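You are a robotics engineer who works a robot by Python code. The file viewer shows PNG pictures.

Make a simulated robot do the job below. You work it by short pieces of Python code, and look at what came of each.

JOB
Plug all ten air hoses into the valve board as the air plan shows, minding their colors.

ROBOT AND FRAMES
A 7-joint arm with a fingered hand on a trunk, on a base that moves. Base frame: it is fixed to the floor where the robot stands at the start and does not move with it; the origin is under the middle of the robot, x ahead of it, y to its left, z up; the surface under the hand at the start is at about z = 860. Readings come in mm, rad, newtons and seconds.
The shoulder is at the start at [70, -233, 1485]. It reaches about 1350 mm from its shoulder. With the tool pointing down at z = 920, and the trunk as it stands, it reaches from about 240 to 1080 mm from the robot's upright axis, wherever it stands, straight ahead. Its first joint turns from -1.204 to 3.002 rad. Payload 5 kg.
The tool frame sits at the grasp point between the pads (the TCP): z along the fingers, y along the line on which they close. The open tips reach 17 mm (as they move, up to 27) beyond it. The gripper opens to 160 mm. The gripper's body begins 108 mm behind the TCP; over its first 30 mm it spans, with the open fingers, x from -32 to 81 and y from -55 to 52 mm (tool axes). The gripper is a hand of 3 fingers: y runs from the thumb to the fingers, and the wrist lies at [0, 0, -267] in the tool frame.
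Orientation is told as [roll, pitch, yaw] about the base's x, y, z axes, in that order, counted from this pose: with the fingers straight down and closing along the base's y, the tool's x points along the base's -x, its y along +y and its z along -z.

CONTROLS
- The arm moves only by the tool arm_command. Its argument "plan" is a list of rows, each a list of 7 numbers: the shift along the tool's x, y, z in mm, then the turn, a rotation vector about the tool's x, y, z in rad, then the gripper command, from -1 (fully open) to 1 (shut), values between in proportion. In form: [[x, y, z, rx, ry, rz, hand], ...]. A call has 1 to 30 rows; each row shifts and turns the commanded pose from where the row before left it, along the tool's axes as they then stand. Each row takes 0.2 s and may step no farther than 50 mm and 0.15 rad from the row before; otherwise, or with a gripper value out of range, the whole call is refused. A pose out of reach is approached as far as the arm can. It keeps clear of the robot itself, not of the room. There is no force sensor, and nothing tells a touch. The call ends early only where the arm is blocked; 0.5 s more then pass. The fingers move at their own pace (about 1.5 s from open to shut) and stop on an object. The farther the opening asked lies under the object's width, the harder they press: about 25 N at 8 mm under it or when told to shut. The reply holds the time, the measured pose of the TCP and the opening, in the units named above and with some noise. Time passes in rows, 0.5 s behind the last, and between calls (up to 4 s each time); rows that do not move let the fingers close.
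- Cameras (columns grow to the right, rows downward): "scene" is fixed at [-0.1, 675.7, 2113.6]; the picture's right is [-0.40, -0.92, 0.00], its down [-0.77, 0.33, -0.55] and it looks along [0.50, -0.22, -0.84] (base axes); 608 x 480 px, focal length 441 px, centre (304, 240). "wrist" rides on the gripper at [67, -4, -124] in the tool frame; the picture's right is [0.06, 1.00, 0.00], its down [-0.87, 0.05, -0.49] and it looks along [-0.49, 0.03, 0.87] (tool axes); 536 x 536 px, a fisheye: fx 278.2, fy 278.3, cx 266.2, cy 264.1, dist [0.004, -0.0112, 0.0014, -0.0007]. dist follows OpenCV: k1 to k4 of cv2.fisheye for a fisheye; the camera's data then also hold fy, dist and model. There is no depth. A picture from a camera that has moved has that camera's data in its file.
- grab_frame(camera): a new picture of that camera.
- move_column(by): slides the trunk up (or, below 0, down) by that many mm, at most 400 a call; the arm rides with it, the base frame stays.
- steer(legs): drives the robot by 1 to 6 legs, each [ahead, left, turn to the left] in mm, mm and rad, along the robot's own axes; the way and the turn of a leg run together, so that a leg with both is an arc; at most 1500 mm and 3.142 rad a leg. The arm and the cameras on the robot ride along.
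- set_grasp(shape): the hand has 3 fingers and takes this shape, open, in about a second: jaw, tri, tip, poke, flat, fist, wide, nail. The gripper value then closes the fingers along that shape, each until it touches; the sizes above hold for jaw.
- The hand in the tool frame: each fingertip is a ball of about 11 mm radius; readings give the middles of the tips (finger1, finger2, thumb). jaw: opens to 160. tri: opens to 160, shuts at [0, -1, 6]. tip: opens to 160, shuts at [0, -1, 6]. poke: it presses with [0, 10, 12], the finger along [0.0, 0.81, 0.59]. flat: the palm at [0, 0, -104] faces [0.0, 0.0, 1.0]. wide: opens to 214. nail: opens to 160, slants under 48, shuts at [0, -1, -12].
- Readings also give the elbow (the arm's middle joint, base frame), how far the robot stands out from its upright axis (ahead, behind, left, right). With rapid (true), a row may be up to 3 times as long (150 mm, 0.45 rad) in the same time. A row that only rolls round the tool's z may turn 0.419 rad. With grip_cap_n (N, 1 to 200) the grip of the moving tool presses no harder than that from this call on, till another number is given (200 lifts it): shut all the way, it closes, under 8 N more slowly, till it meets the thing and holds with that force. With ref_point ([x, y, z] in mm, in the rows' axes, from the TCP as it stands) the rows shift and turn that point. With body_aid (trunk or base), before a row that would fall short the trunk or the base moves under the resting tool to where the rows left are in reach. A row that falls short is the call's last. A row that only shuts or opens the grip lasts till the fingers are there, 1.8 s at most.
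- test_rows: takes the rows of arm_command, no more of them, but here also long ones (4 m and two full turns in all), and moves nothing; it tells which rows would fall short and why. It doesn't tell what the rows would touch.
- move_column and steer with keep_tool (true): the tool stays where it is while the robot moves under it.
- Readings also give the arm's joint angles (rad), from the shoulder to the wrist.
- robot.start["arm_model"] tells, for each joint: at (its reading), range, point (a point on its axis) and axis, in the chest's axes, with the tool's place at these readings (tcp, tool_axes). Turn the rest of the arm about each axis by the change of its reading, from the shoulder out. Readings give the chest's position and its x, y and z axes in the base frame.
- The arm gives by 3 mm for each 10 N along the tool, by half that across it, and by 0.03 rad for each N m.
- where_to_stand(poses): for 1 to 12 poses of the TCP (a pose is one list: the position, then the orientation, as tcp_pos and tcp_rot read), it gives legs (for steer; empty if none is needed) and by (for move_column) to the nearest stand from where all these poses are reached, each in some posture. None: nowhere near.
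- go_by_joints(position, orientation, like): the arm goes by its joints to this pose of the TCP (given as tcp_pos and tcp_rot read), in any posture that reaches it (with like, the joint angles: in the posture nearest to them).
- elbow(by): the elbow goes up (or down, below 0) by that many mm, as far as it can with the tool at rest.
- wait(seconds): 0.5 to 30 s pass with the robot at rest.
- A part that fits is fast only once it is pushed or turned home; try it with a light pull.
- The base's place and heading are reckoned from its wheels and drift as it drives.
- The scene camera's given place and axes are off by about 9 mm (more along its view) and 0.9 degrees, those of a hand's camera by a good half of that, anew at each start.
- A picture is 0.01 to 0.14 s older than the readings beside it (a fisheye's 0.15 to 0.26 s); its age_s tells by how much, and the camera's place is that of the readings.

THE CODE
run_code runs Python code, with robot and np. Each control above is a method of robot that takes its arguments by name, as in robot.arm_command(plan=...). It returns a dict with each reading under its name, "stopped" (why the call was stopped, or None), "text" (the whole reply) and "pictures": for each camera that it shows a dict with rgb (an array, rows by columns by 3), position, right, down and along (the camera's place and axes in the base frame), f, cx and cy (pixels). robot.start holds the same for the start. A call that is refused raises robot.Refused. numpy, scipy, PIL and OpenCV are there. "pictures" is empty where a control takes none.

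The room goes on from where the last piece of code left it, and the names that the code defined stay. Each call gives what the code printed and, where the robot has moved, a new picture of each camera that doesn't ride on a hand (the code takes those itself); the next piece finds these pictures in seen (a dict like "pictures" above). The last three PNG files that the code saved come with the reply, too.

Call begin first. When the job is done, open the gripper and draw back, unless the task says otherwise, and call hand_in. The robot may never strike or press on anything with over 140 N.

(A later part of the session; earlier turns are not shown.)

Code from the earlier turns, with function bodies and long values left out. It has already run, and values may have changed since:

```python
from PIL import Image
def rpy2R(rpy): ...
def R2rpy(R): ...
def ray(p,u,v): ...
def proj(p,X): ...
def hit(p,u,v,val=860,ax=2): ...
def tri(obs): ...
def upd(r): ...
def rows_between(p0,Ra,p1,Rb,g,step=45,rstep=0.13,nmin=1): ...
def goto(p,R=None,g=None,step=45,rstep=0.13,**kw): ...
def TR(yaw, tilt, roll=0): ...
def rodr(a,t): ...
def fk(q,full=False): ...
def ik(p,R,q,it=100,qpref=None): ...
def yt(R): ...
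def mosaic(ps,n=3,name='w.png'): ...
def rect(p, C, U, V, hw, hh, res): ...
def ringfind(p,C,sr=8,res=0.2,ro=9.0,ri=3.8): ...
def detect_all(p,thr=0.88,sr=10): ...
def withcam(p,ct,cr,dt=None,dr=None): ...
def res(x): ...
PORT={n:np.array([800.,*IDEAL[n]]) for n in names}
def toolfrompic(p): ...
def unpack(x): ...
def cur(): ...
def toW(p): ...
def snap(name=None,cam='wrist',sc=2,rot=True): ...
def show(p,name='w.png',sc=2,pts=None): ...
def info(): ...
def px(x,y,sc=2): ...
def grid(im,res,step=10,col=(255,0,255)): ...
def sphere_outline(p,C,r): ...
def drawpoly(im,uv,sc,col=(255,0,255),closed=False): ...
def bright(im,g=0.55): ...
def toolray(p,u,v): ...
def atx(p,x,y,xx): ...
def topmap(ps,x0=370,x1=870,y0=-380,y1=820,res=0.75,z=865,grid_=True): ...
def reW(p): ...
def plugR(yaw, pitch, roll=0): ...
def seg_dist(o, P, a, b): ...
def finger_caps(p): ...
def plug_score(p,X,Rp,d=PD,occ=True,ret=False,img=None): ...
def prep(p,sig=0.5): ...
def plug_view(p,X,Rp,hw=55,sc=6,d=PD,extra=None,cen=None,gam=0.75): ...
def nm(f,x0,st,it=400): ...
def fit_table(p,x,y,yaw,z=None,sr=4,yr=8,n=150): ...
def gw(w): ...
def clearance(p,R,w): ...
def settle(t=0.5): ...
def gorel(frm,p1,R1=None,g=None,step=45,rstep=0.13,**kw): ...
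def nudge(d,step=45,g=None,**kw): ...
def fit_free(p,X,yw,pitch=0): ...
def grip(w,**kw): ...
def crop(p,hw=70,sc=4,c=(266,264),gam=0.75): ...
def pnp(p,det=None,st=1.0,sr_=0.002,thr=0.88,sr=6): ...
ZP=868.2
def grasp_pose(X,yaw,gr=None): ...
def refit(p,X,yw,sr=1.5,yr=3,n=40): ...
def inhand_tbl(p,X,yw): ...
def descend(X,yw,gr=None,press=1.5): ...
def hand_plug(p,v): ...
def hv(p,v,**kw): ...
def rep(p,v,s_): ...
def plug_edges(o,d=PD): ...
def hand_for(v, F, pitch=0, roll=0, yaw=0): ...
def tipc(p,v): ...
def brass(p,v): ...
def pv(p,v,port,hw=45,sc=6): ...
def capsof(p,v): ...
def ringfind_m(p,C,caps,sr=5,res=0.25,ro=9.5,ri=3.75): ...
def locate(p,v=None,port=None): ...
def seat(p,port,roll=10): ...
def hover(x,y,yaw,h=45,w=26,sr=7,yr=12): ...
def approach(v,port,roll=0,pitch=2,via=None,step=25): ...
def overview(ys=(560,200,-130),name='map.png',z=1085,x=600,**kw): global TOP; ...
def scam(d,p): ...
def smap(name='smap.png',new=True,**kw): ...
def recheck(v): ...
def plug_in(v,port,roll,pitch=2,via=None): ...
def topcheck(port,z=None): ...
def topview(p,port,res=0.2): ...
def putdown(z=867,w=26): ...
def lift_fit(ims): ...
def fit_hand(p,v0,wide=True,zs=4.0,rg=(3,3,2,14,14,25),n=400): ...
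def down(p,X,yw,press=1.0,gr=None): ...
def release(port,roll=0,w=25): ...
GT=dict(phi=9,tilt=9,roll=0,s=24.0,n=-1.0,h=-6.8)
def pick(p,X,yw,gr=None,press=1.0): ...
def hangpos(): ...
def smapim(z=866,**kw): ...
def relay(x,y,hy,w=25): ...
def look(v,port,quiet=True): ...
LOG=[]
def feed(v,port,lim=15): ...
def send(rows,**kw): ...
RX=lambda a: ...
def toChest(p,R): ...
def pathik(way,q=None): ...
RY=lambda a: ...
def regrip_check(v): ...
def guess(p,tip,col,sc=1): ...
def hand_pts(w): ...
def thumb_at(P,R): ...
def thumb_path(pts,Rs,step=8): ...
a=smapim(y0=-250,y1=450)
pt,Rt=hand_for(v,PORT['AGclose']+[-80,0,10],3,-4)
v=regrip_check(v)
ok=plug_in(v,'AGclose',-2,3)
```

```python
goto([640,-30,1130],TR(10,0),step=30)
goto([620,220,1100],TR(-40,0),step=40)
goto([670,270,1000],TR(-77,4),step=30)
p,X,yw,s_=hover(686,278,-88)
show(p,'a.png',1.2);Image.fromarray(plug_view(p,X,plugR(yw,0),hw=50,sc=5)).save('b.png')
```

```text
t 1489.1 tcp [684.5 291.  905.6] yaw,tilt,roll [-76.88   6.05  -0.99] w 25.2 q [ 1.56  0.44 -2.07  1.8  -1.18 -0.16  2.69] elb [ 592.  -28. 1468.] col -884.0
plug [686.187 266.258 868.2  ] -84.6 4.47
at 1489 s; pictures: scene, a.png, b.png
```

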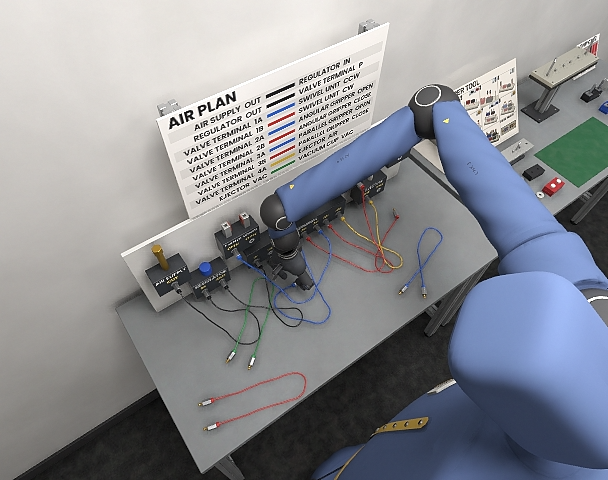

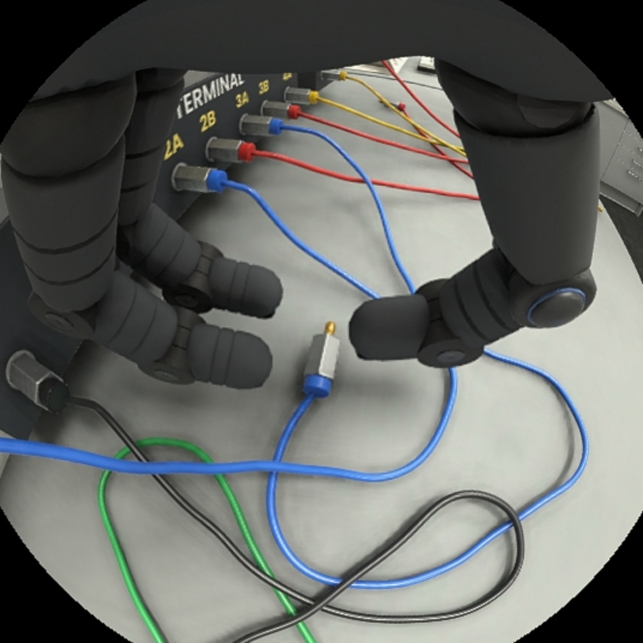

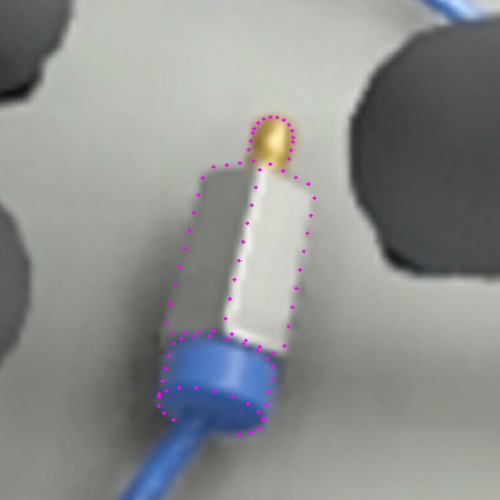

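```python
GY=dict(GT);GY['s']=25.0
v=pick(p,X,yw,GY)
p=snap('a.png',sc=1.0)
```

```text
plug [686.518 265.856 868.2  ] -83.4 4.29
 down: s,n 25.1 -1.8 h -5.5 phi 10.2 z 862.6 862.9 3.88
grip 0 2.1 [[14.8, 5.9, -11.9], [-15.0, 11.6, -11.0], [0.2, -16.2, -13.2]]
grip 0 0.0 [[15.4, 2.4, -13.4], [-15.1, 13.1, -9.7], [0.0, -15.3, -12.4]]
in hand [-13.3  -1.5  -4.1  -4.2  -6.4   0.8] score 4.19 front [-28.2  -2.6  -2.4] s of tips [44.8 14.9 28.1]
at 1502 s; pictures: scene, pick.png, a.png
```

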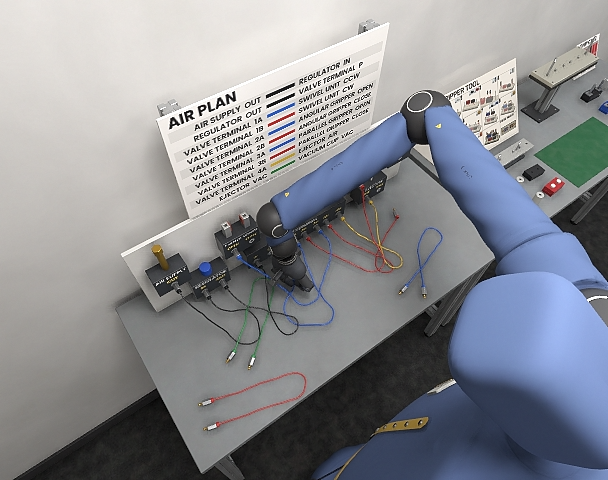

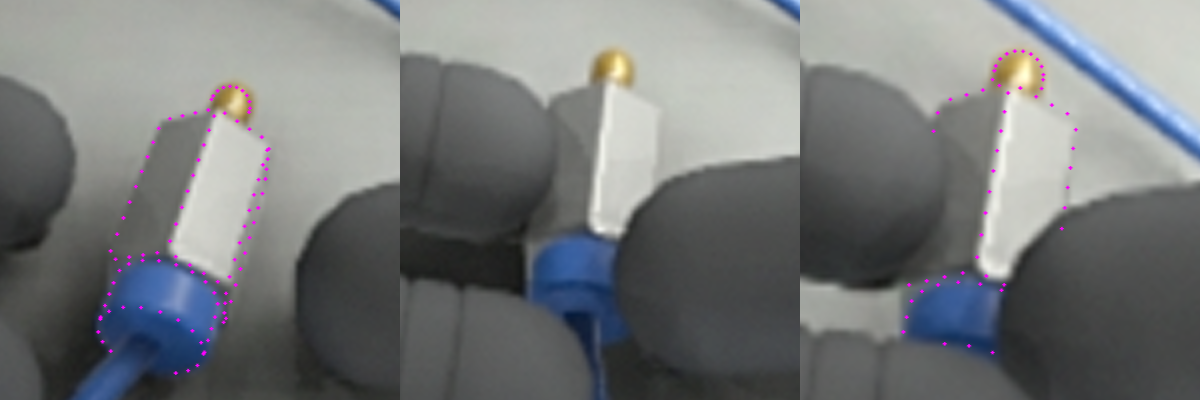

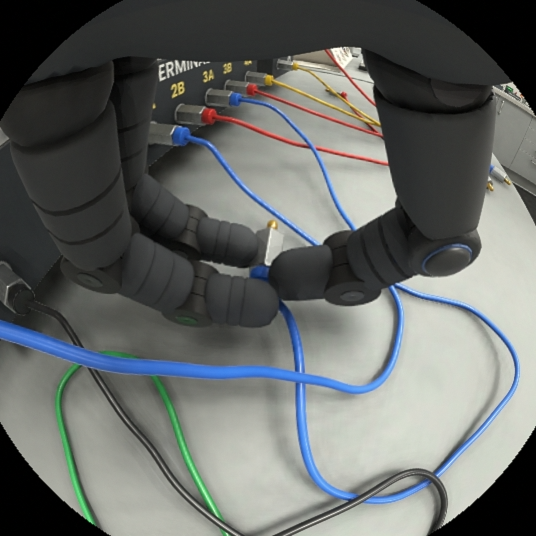

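```python
goto([680,230,1000],TR(-70,7),step=20)
goto([670,200,1200],TR(-45,6),step=25);settle();a=smapim(y0=-100,y1=600)
goto([665,170,1400],TR(-10,6),step=25);settle();info()
Image.fromarray(np.hstack([a,smapim(y0=-100,y1=600)])).save('b.png')
p=snap('a.png',sc=1.4);v=recheck(v)
```

```text
t 1511.1 tcp [ 665.8  171.2 1399.8] yaw,tilt,roll [-9.76  5.77 -0.19] w 0.0 q [ 2.47  0.7  -2.16  2.07 -1.29  0.48  1.44] elb [ 372. -156. 1823.] col -876.0
in hand [-13.6  -1.2  -3.9  -5.1  -7.4   4.4] score 3.88 front [-28.4  -2.5  -2. ] s of tips [44.7 15.5 28.3]
at 1511 s; pictures: scene, b.png, a.png
```

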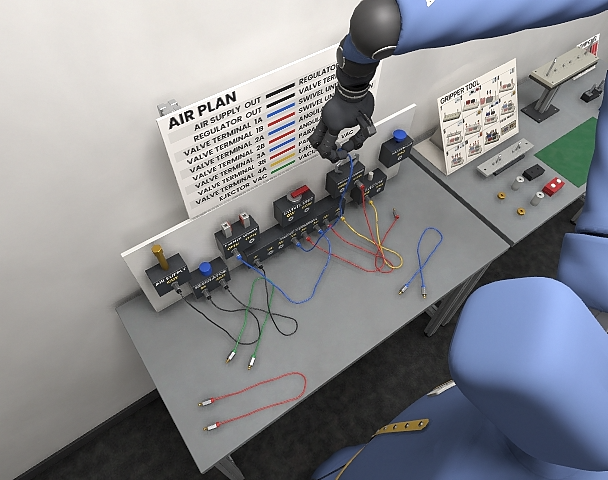

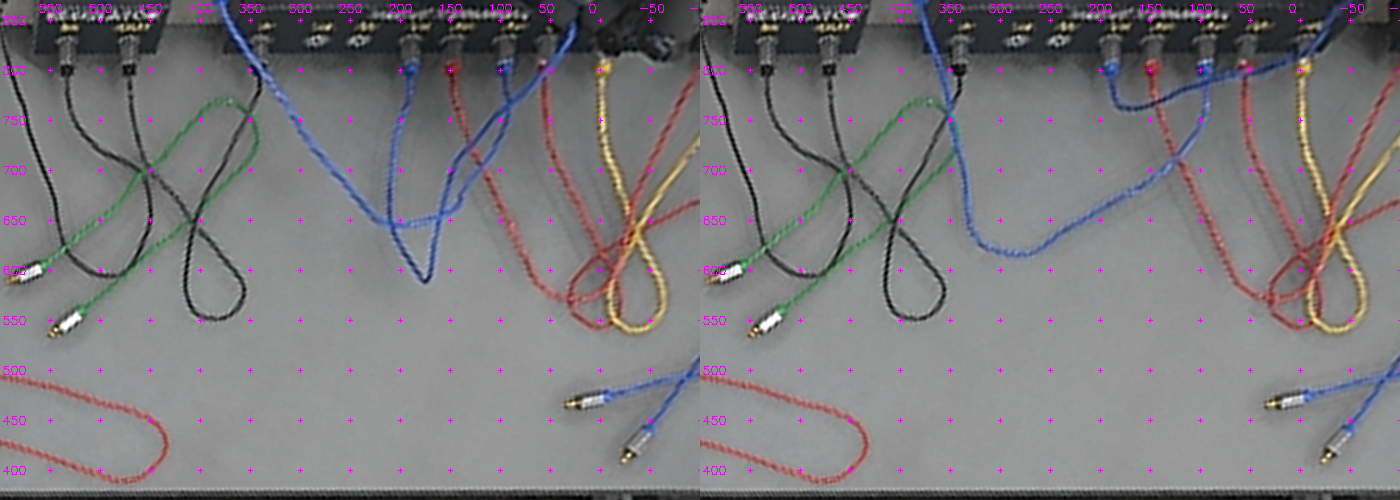

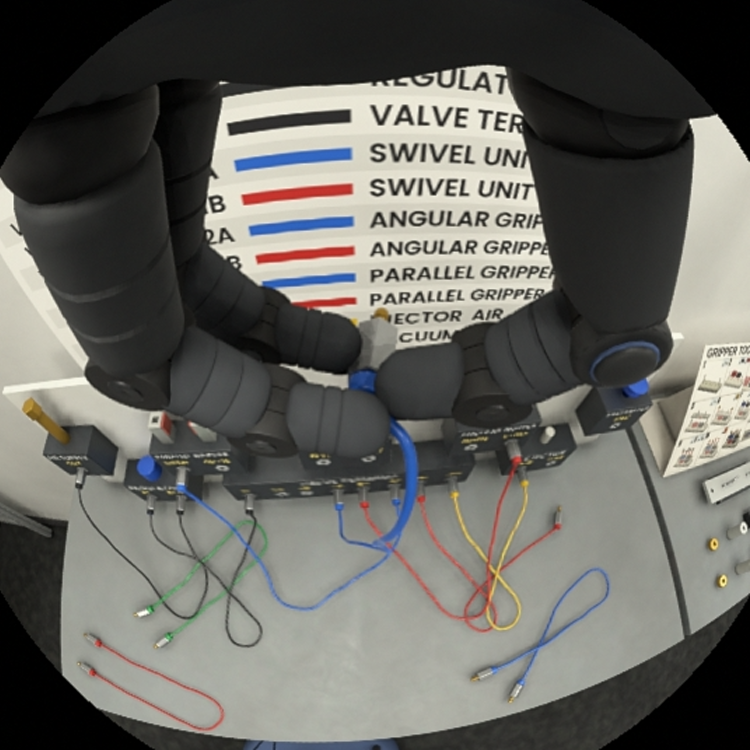

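```python
goto([600,90,1250],TR(0,7),step=30)
goto([615,45,1100],TR(4,8,-3),step=25)
pt,Rt=hand_for(v,PORT['AGopen']+[-80,0,10],2,-5);print(pt)
goto(pt,Rt,step=20,rstep=0.1);settle(1);info()
v=regrip_check(v)
ok=plug_in(v,'AGopen',-5,2);print(ok)
```

```text
[ 692.21    19.517 1043.369]
t 1518.3 tcp [ 693.1   18.5 1044.8] yaw,tilt,roll [ 5.15  8.91 -5.92] w 0.0 q [ 1.88  0.97 -2.17  2.03 -1.18 -0.19  0.92] elb [ 407. -263. 1567.] col -876.0
in hand [-13.6  -1.3  -4.   -5.3  -5.5   4.1] score 3.89 front [-28.4  -2.7  -2.5] s of tips [44.6 15.3 28. ]
clearance at home (5.1, array([-15.,  15., -12.]))
t 1519.8 tcp [ 734.5   20.  1033.5] yaw,tilt,roll [ 5.27  6.83 -5.78] w 0.0 q [ 1.84  0.91 -2.16  1.9  -1.16 -0.13  0.87] elb [ 438. -239. 1566.] col -876.0
brass offset [-0.6  1.6]
(-9.3 0.8 0.3) (-2.1 -0.3 -0.6) (-2.2 -0.9 -0.7) (-2.4 0.4 -0.0) | (-1.1 0.7 0.9) (0.8 0.7 1.6) (4.1 0.5 1.3) (5.5 0.3 0.8) (6.7 0.4 0.7) (10.8 0.6 0.2) (11.7 0.5 0.3) (11.8 0.2 0.5) pull (11.4 1.1 0.7) cmd 16.1 ok True
grip 25 26.3 [[14.6, 23.3, -12.2], [-14.7, 24.0, -11.7], [-0.1, -25.0, -12.6]]
True
at 1539 s; pictures: scene, w2.png, feed.png, rel.png
```

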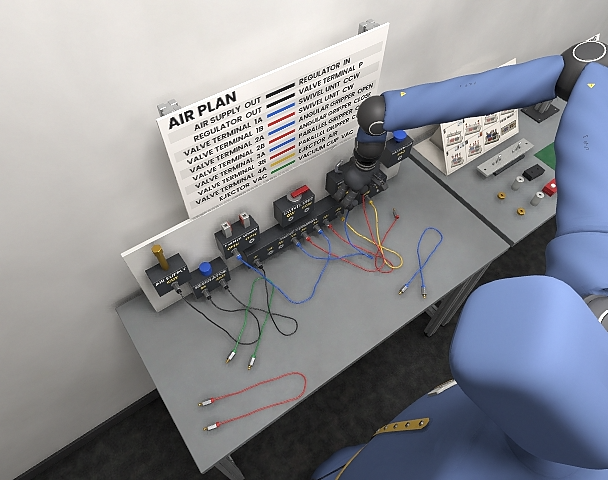

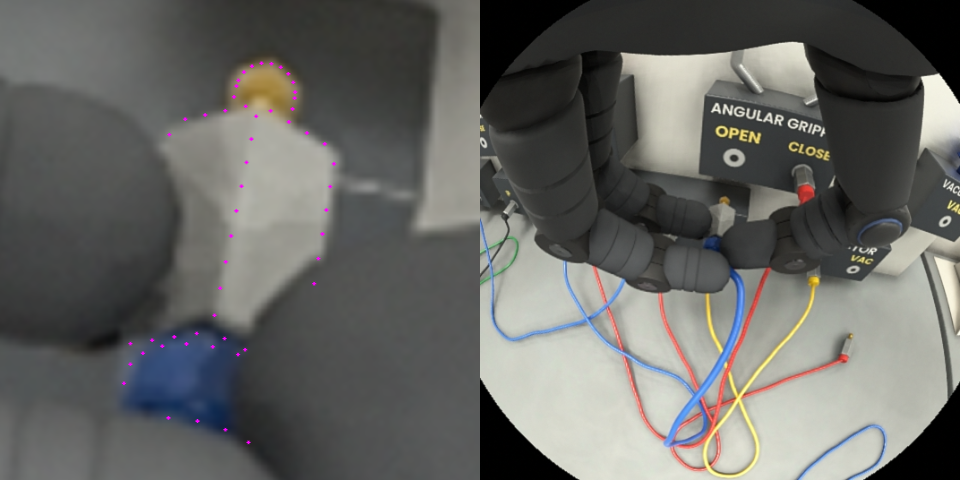

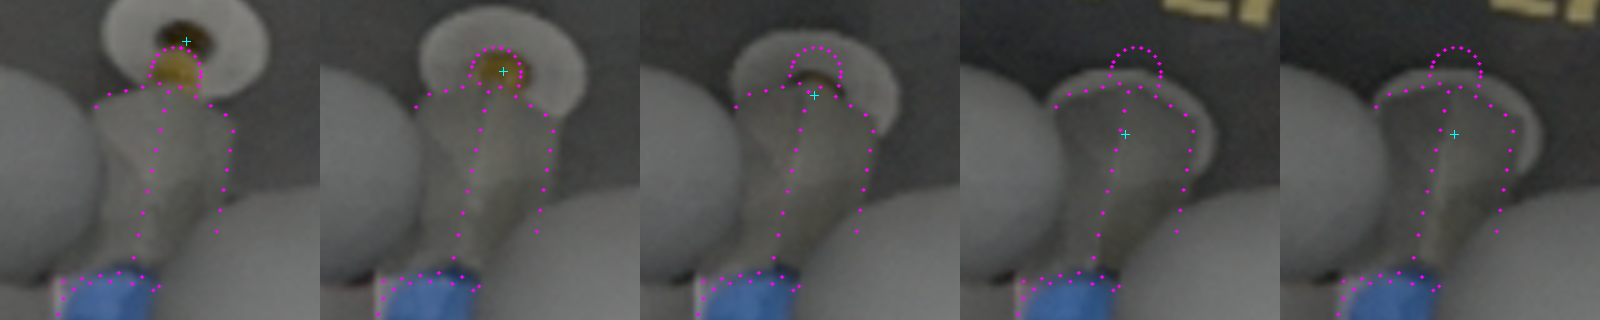

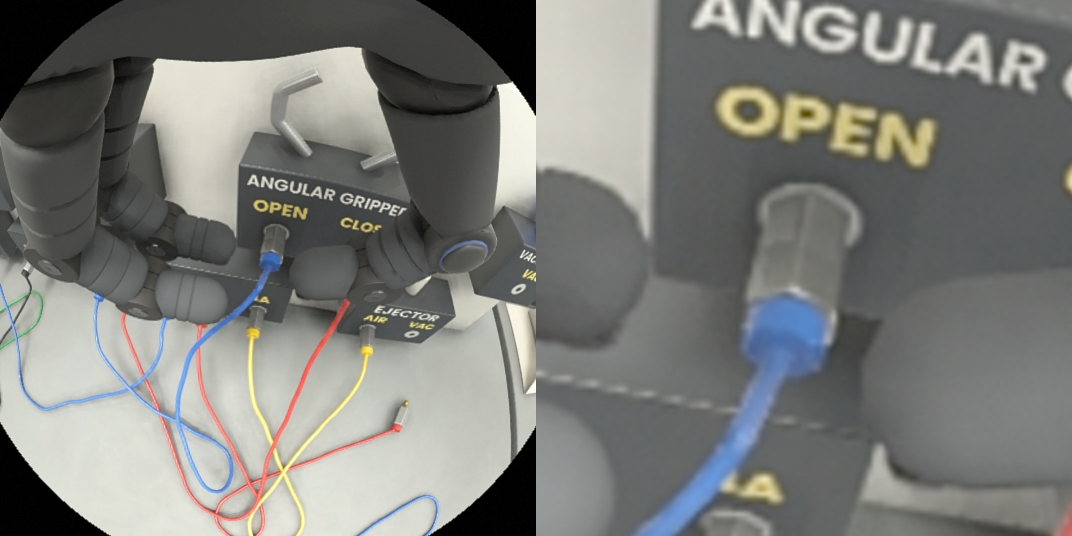

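```python
goto([640,30,1130],TR(10,0),step=30)
goto([540,600,1080],TR(70,0),step=45)
goto([515,670,970],TR(85,4),step=30)
p,X,yw,s_=hover(524,693,74)
show(p,'a.png',1.2);Image.fromarray(plug_view(p,X,plugR(yw,0),hw=50,sc=5)).save('b.png')
```

```text
t 1546.7 tcp [521.5 680.4 905. ] yaw,tilt,roll [84.84  5.88 -0.73] w 26.3 q [ 1.58 -0.13 -2.08  1.77 -0.99 -0.15  0.4 ] elb [ 621.  295. 1476.] col -876.0
plug [526.913 704.609 868.2  ] 74.1 4.81
at 1547 s; pictures: scene, a.png, b.png
```

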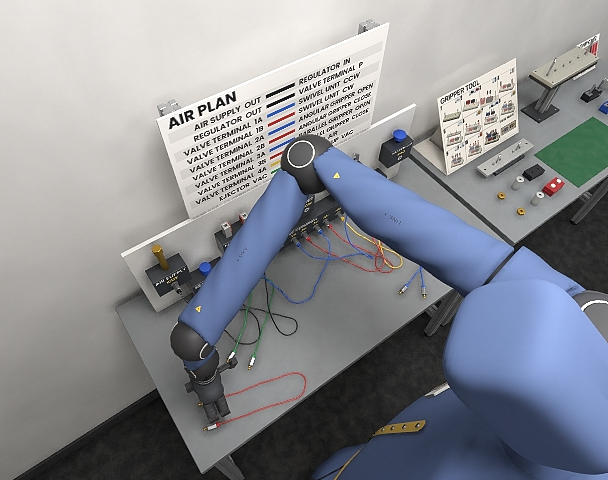

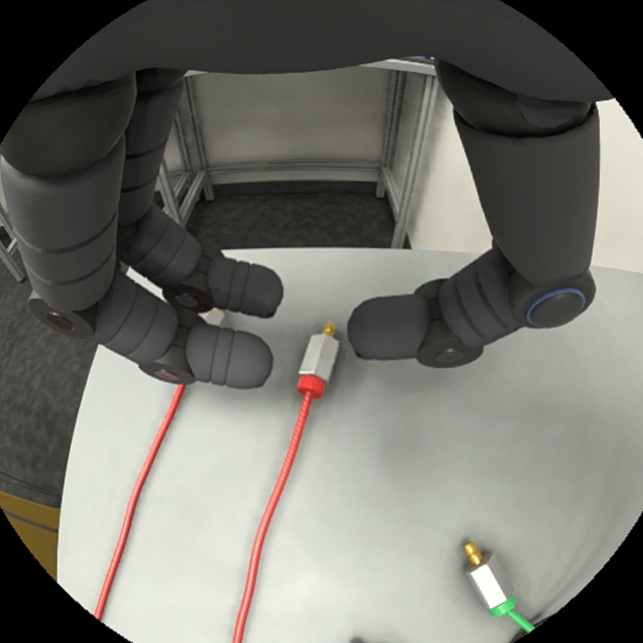

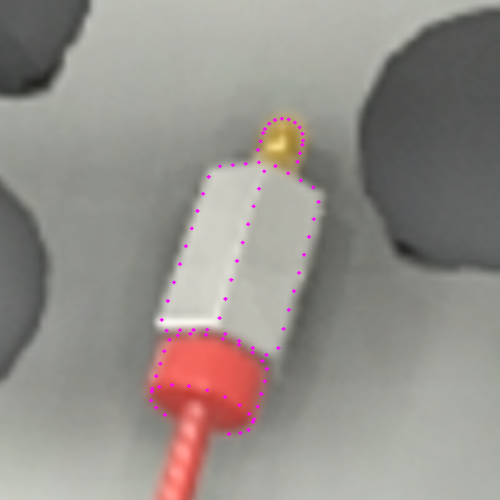

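```python
GY['s']=24.8
v=pick(p,X,yw,GY)
p=snap('a.png',sc=1.0)
```

```text
plug [527.802 704.674 868.2  ] 73.2 4.18
 down: s,n 26.6 -1.8 h -7.4 phi 9.1 z 861.4 860.0 4.01
 down: s,n 23.6 -0.8 h -7.1 phi 9.1 z 861.5 861.1 4.08
 down: s,n 25.7 -0.8 h -7.6 phi 9.2 z 861.2 861.3 4.04
grip 0 3.4 [[15.2, 5.6, -12.0], [-14.8, 13.9, -11.1], [0.0, -17.4, -13.1]]
grip 0 0.2 [[14.9, 5.5, -11.0], [-14.8, 13.9, -11.1], [0.4, -14.6, -13.3]]
in hand [-11.7  -0.5  -4.   -3.3  -5.9  -2.1] score 4.04 front [-26.6  -1.3  -2.5] s of tips [42.5 13.5 27.2]
at 1562 s; pictures: scene, pick.png, a.png
```

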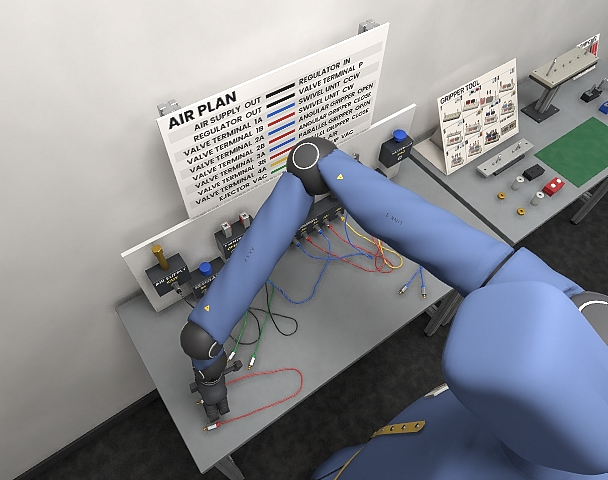

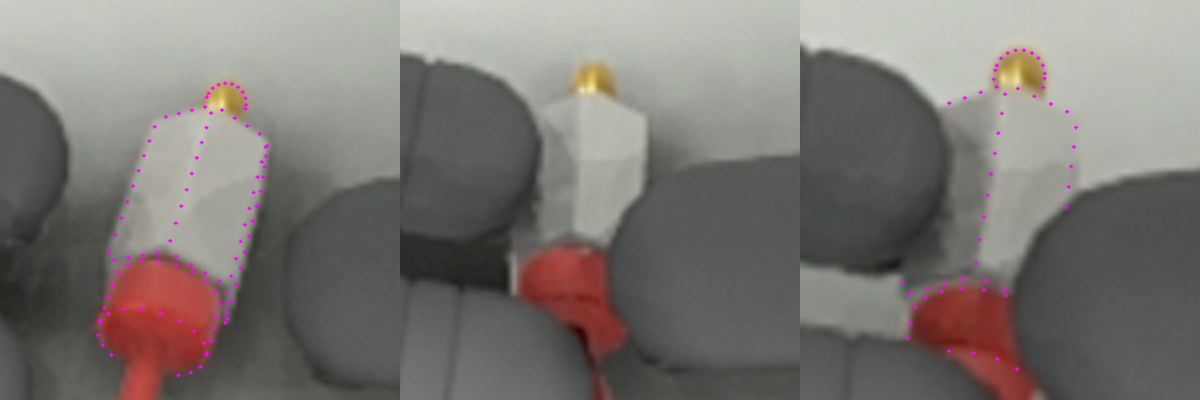

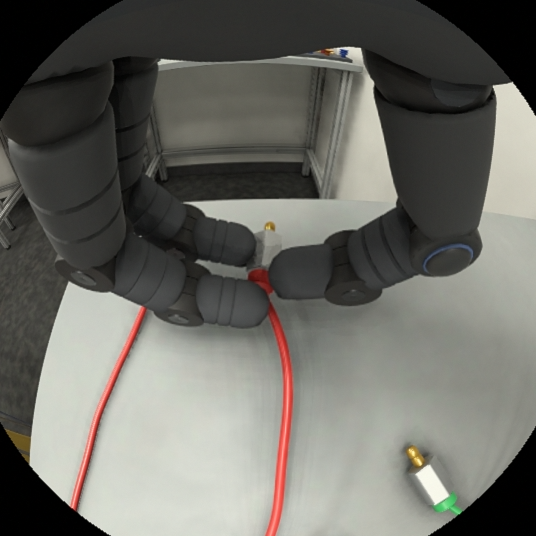

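```python
goto([530,640,1000],TR(75,7),step=25)
goto([530,400,1030],TR(30,7),step=30)
goto([500,200,1000],TR(-20,7),step=25)
goto([490,50,990],TR(-50,7),step=15);settle()
a=smapim(y0=0,y1=780)
goto([570,200,980],TR(-15,7),step=25)
goto([700,256,935],TR(4,8,-5),step=20,rstep=0.1);settle();info()
v=recheck(v);p=snap('a.png',sc=1.2)
Image.fromarray(np.hstack([a,smapim(y0=0,y1=780)])).save('b.png')
```

```text
t 1575.8 tcp [702.  255.9 938.8] yaw,tilt,roll [ 4.02  7.97 -4.91] w 0.1 q [ 1.68  0.52 -2.16  1.92 -1.08 -0.25  1.29] elb [ 573.  -65. 1518.] col -877.0
in hand [-12.6   0.1  -3.8  -4.9  -4.3  -0.8] score 3.53 front [-27.5  -1.2  -2.7] s of tips [42.6 14.5 27.3]
at 1576 s; pictures: scene, a.png, b.png
```

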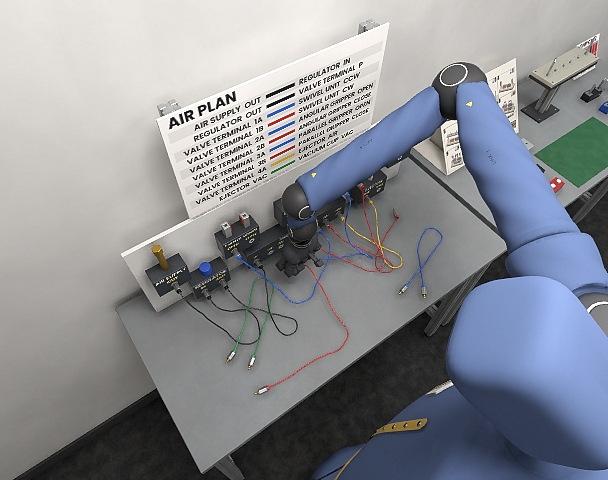

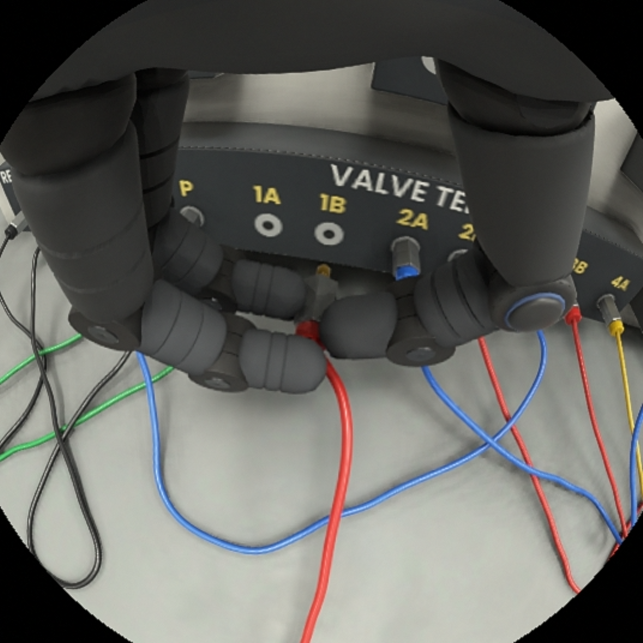

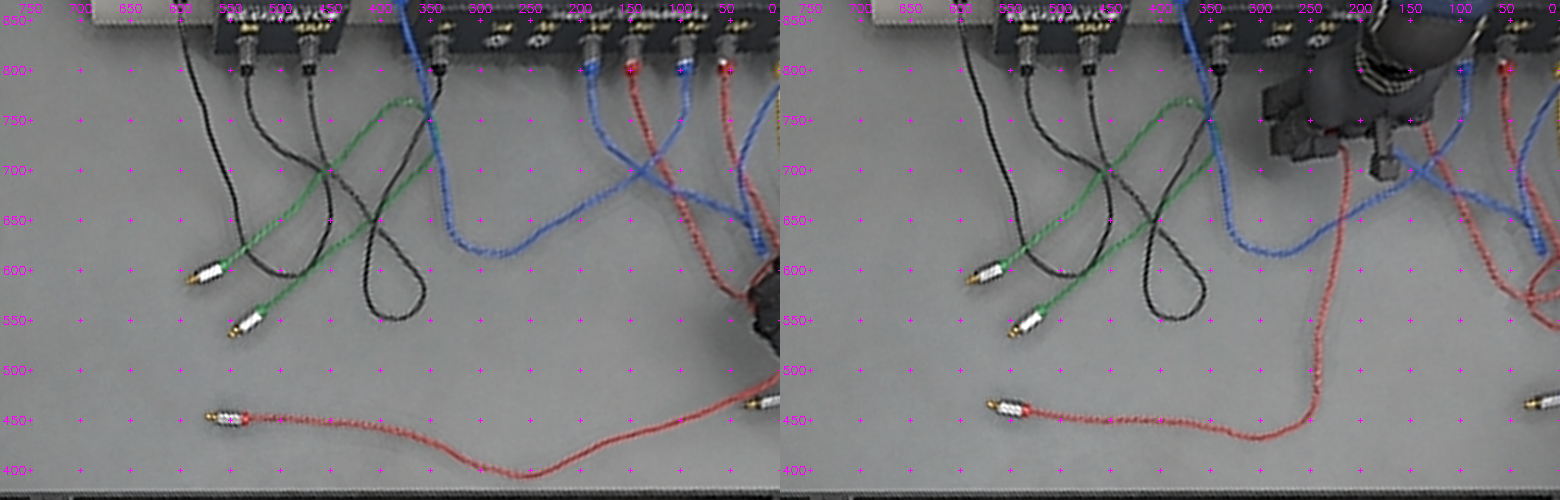

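```python
ok=plug_in(v,'1B',-5,2);print(ok)
```

```text
clearance at home (3.7, array([-15.,  15., -12.]))
t 1577.5 tcp [735.4 257.9 915.2] yaw,tilt,roll [ 4.62  6.08 -5.61] w 0.1 q [ 1.64  0.48 -2.15  1.8  -1.08 -0.2   1.21] elb [ 582.  -50. 1503.] col -877.0
brass offset [-0.2  1.3]
(-10.2 0.6 -0.2) (-3.5 -0.5 1.3) (-0.8 0.4 -1.9) (-2.3 -0.5 -0.2) | (-1.6 -0.5 1.1) (0.8 -1.3 0.7) (3.2 -1.0 0.6) (5.1 -0.9 1.1) (6.1 -0.9 1.1) (7.8 -0.5 0.5) (11.2 -0.4 0.6) (11.5 -0.6 0.9) pull (8.8 -0.3 0.7) cmd 16.2 ok False
False
at 1592 s; pictures: scene, feed.png
```

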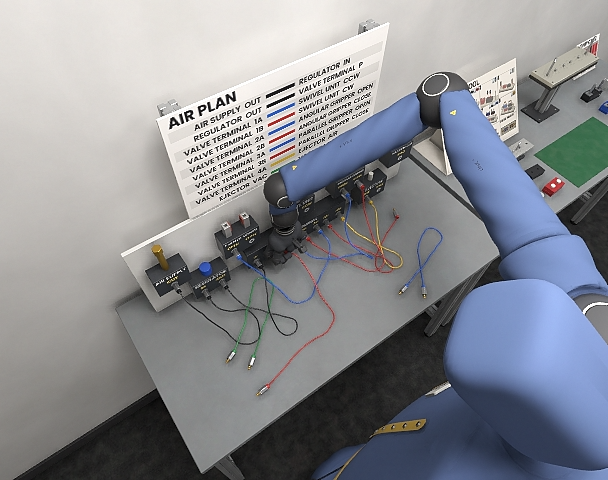

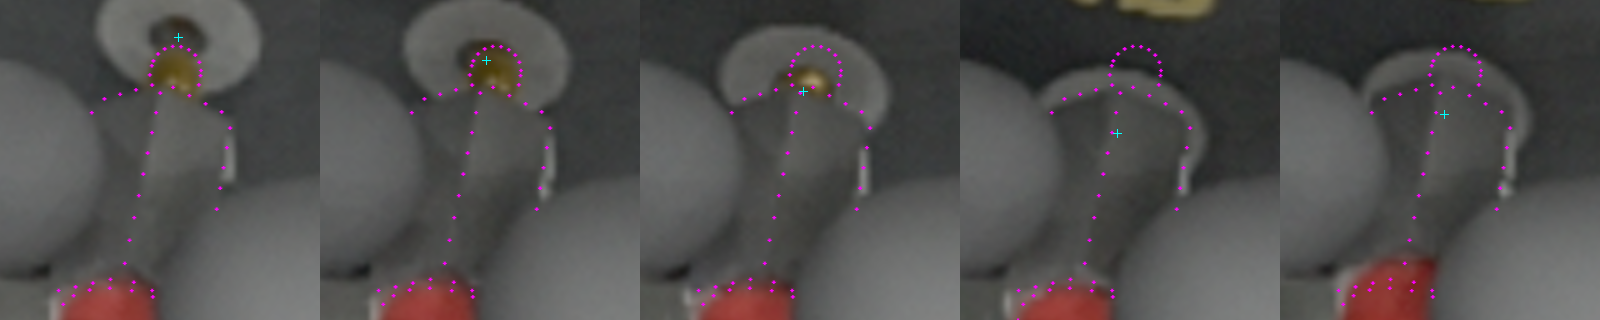

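```python
LOG.clear();ims=[]
p,e=look(v,'1B');ims.append(pv(p,v,'1B',hw=32,sc=5))
nudge([3,0,0]);settle();p,e=look(v,'1B');ims.append(pv(p,v,'1B',hw=32,sc=5))
nudge([-3,0,0]);settle();p,e=look(v,'1B');ims.append(pv(p,v,'1B',hw=32,sc=5))
print(LOG);Image.fromarray(np.hstack(ims)).save('feed.png')
release('1B',-5,w=23)
```

```text
['(8.9 -0.2 0.3)', '(10.3 -0.5 -0.8)', '(9.3 -0.3 1.3)']
grip 23 23.8 [[14.9, 22.4, -11.5], [-15.1, 22.7, -11.8], [-0.1, -24.0, -12.6]]
at 1599 s; pictures: scene, feed.png, rel.png
```

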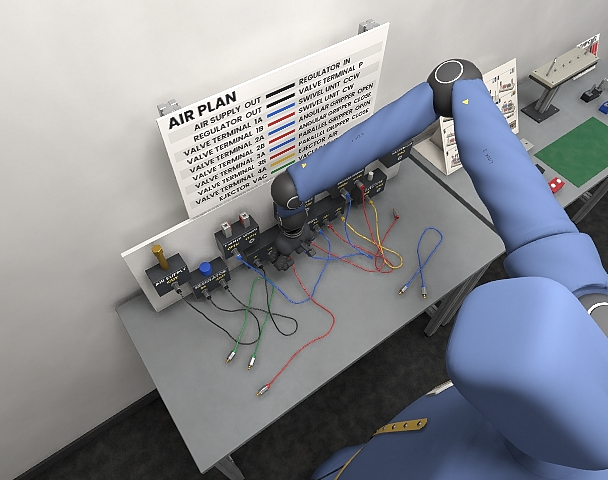

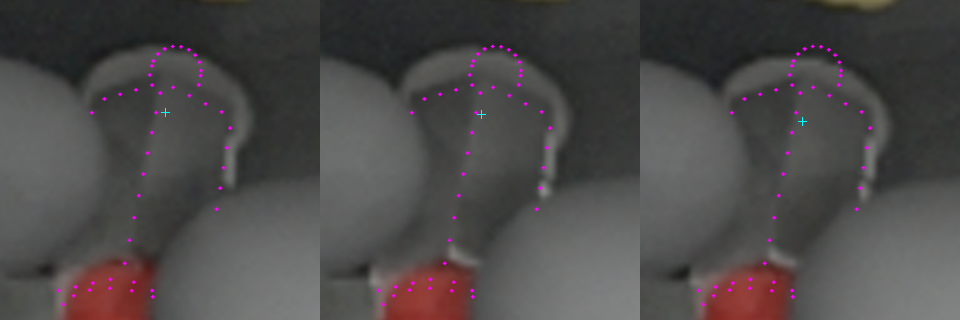

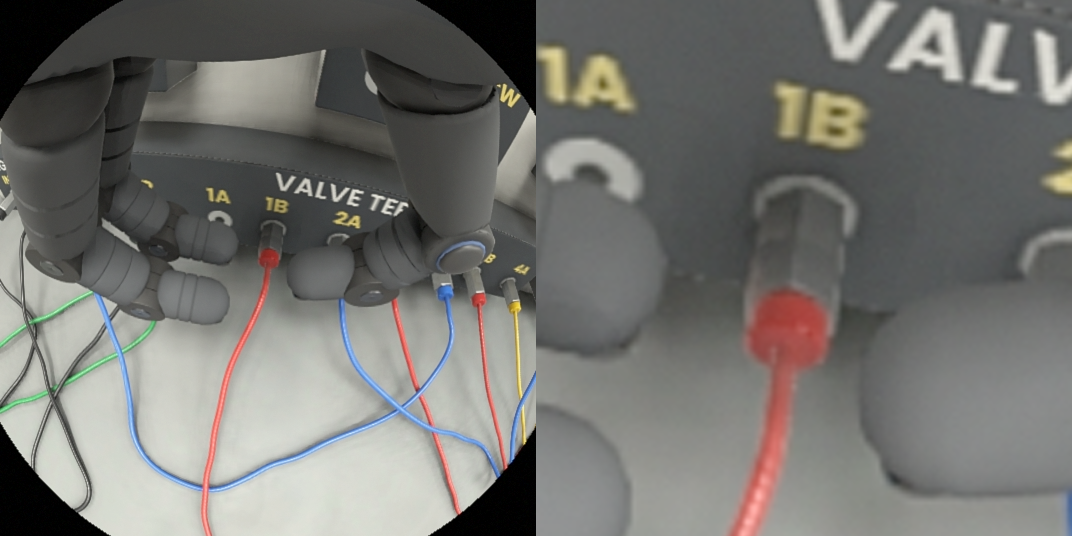

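```python
goto([640,250,1030],TR(0,0),step=30)
goto([500,20,1040],TR(90,0),step=40)
goto([465,-45,965],TR(130,4),step=30);settle();info()
p=snap('a.png',sc=1.4)
Image.fromarray(topmap([p],x0=370,x1=640,y0=-270,y1=80,res=0.4,z=868)).save('b.png')
```

```text
t 1606.3 tcp [465.8 -44.3 967.2] yaw,tilt,roll [129.91   3.62   0.27] w 23.7 q [ 1.75  1.34 -2.19  2.24 -1.19 -0.18 -1.41] elb [ 231. -358. 1491.] col -875.0
at 1606 s; pictures: scene, a.png, b.png
```

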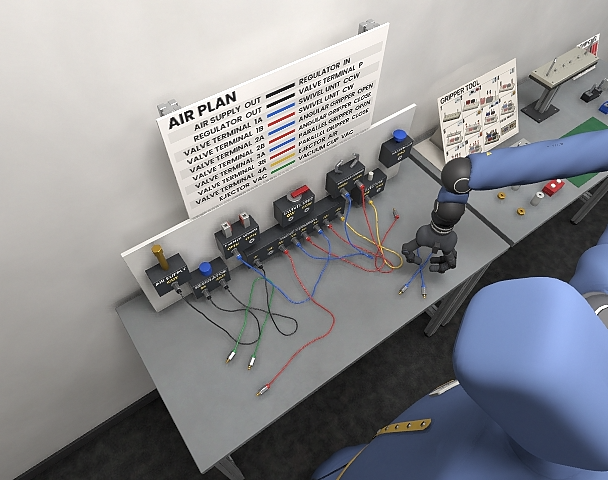

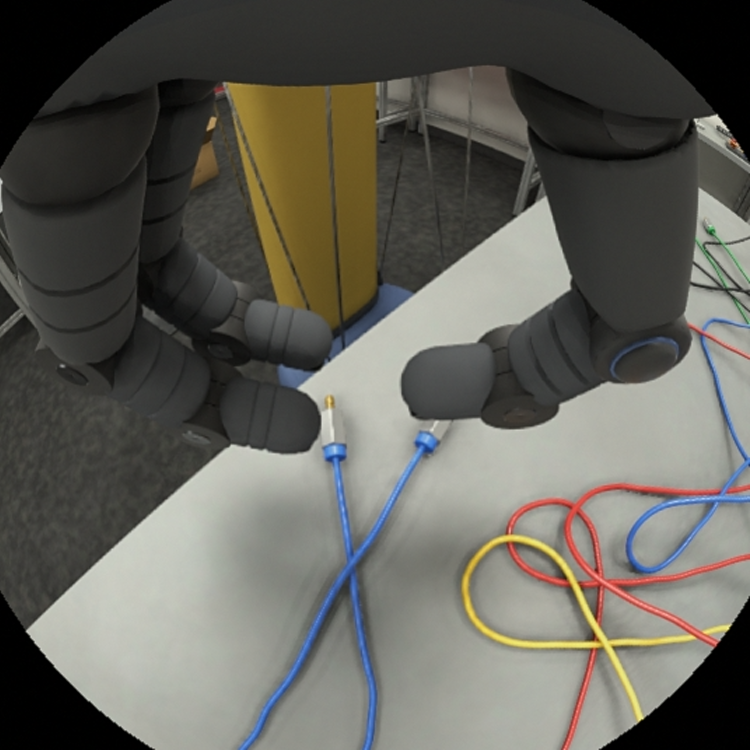

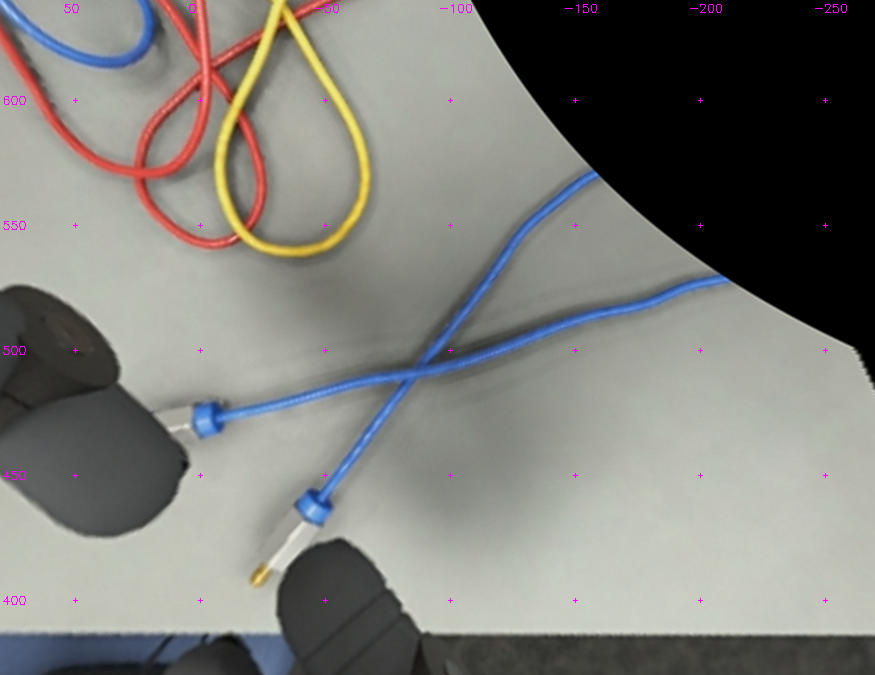

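```python
p,X,yw,s_=hover(424,-35,144,w=23)
def clr_plug(pg,Rg,w,a,b,r=8.2):
    H=hand_pts(w);Pw=pg+H[:,:3]@Rg.T;a=np.array(a,float);b=np.array(b,float);u=(b-a);t=np.clip((Pw-a)@u/(u@u),0,1)
    return round(float((np.linalg.norm(Pw-(a+t[:,None]*u),axis=1)-H[:,3]-r).min()),1)
print(clr_plug(*grasp_pose(X,yw,GY),23,[473,-6,ZP],[468,24,ZP]))
show(p,'a.png',1.2);Image.fromarray(plug_view(p,X,plugR(yw,0),hw=50,sc=5)).save('b.png')
```

```text
t 1608.0 tcp [434.3 -43.1 904.8] yaw,tilt,roll [154.68   6.03  -0.73] w 23.7 q [ 1.65  1.32 -2.22  2.21 -1.1  -0.22 -1.88] elb [ 244. -354. 1469.] col -868.0
plug [417.297 -29.433 868.2  ] 141.4 4.29
0.6
at 1608 s; pictures: scene, a.png, b.png
```

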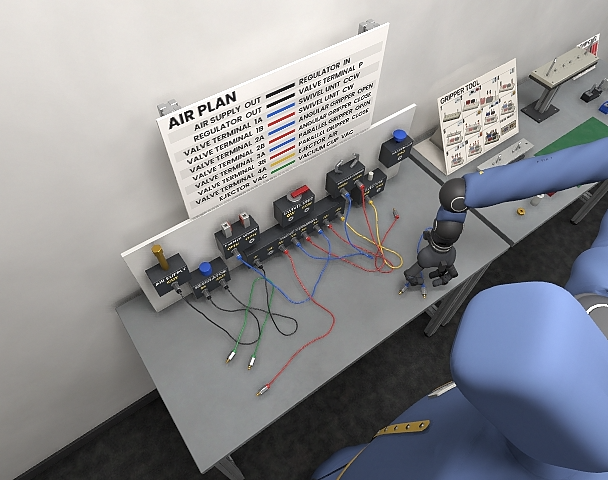

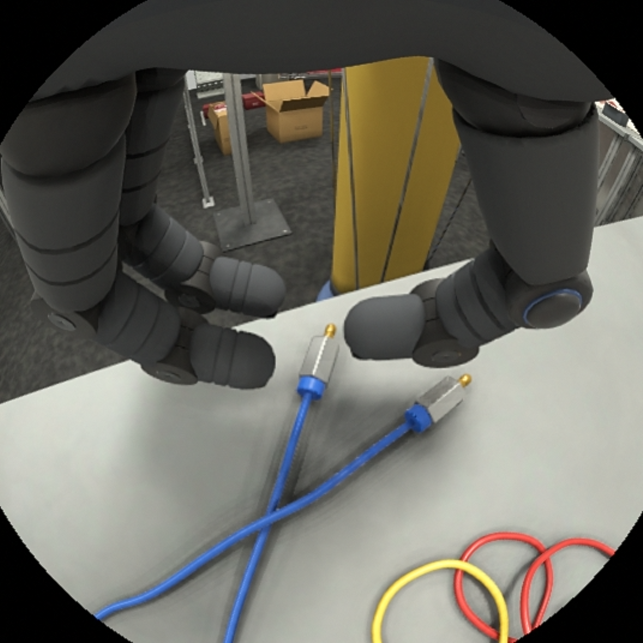

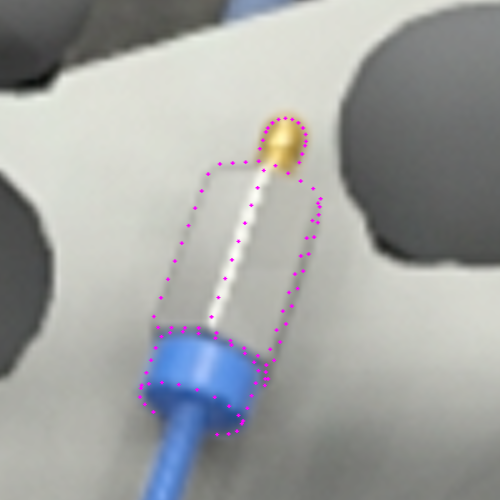

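```python
v=pick(p,X,yw,GY)
p=snap('a.png',sc=1.0)
```

```text
plug [416.825 -28.732 868.2  ] 142.0 4.19
 down: s,n 26.0 -1.8 h -8.6 phi 7.1 z 860.5 860.4 4.07
 down: s,n 24.2 -0.8 h -7.9 phi 7.9 z 862.2 860.2 4.15
grip 0 3.5 [[15.2, 6.7, -11.4], [-15.3, 13.8, -10.5], [0.3, -16.5, -12.9]]
grip 0 0.7 [[15.0, 5.2, -10.7], [-15.0, 12.8, -11.2], [0.2, -16.0, -12.6]]
in hand [-10.7  -1.2  -4.1  -3.7  -7.3   4.3] score 4.06 front [-25.5  -2.2  -2.2] s of tips [42.3 12.5 25.9]
at 1621 s; pictures: scene, pick.png, a.png
```

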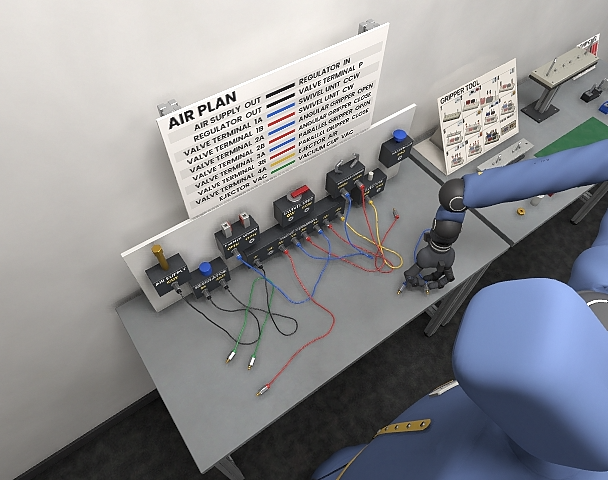

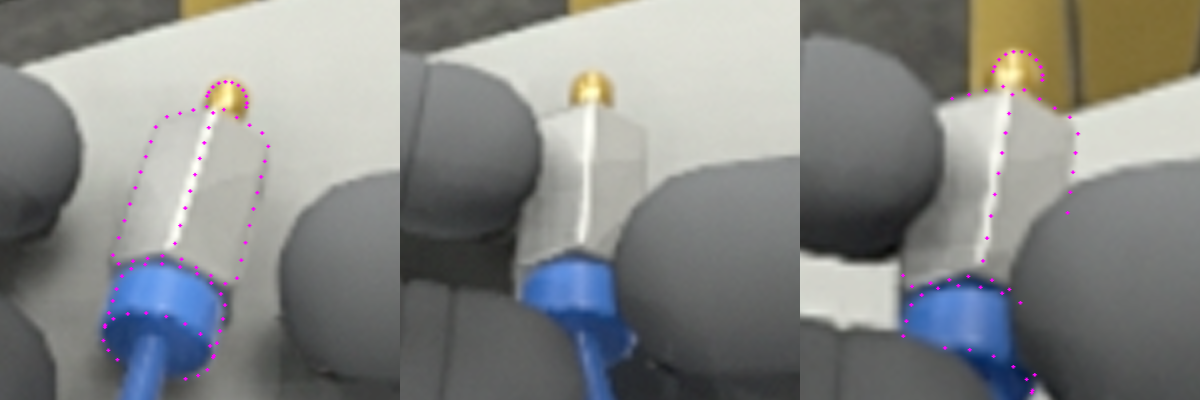

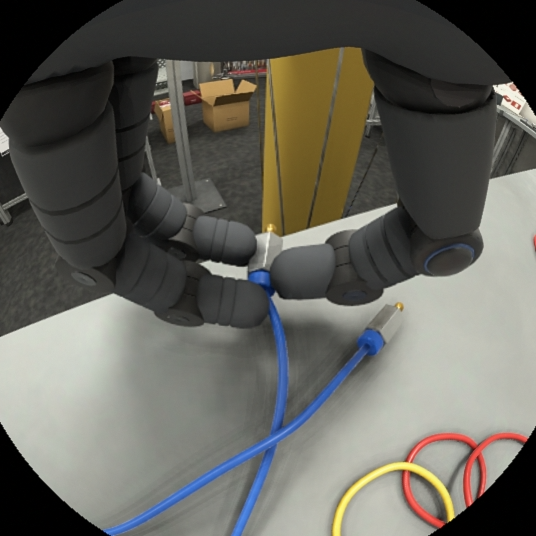

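```python
goto([435,80,930],TR(120,8),step=20)
goto([455,250,1010],TR(95,7),step=20)
goto([510,370,1180],TR(70,7),step=20);settle();a=smapim(y0=-250,y1=620)
goto([540,410,1260],TR(40,7),step=15);settle(1);info()
v=recheck(v);p=snap('a.png',sc=1.2)
Image.fromarray(np.hstack([a,smapim(y0=-250,y1=620)])).save('b.png')
```

```text
t 1633.2 tcp [ 540.   408.5 1259.4] yaw,tilt,roll [40.    7.18  0.01] w 0.2 q [ 2.06  0.45 -1.79  2.32 -1.22  0.2   1.2 ] elb [ 532.  -26. 1725.] col -875.0
in hand [-10.7  -1.   -4.   -3.3  -4.8   2.5] score 3.67 front [-25.6  -1.8  -2.7] s of tips [40.8 12.1 25.7]
at 1634 s; pictures: scene, a.png, b.png
```

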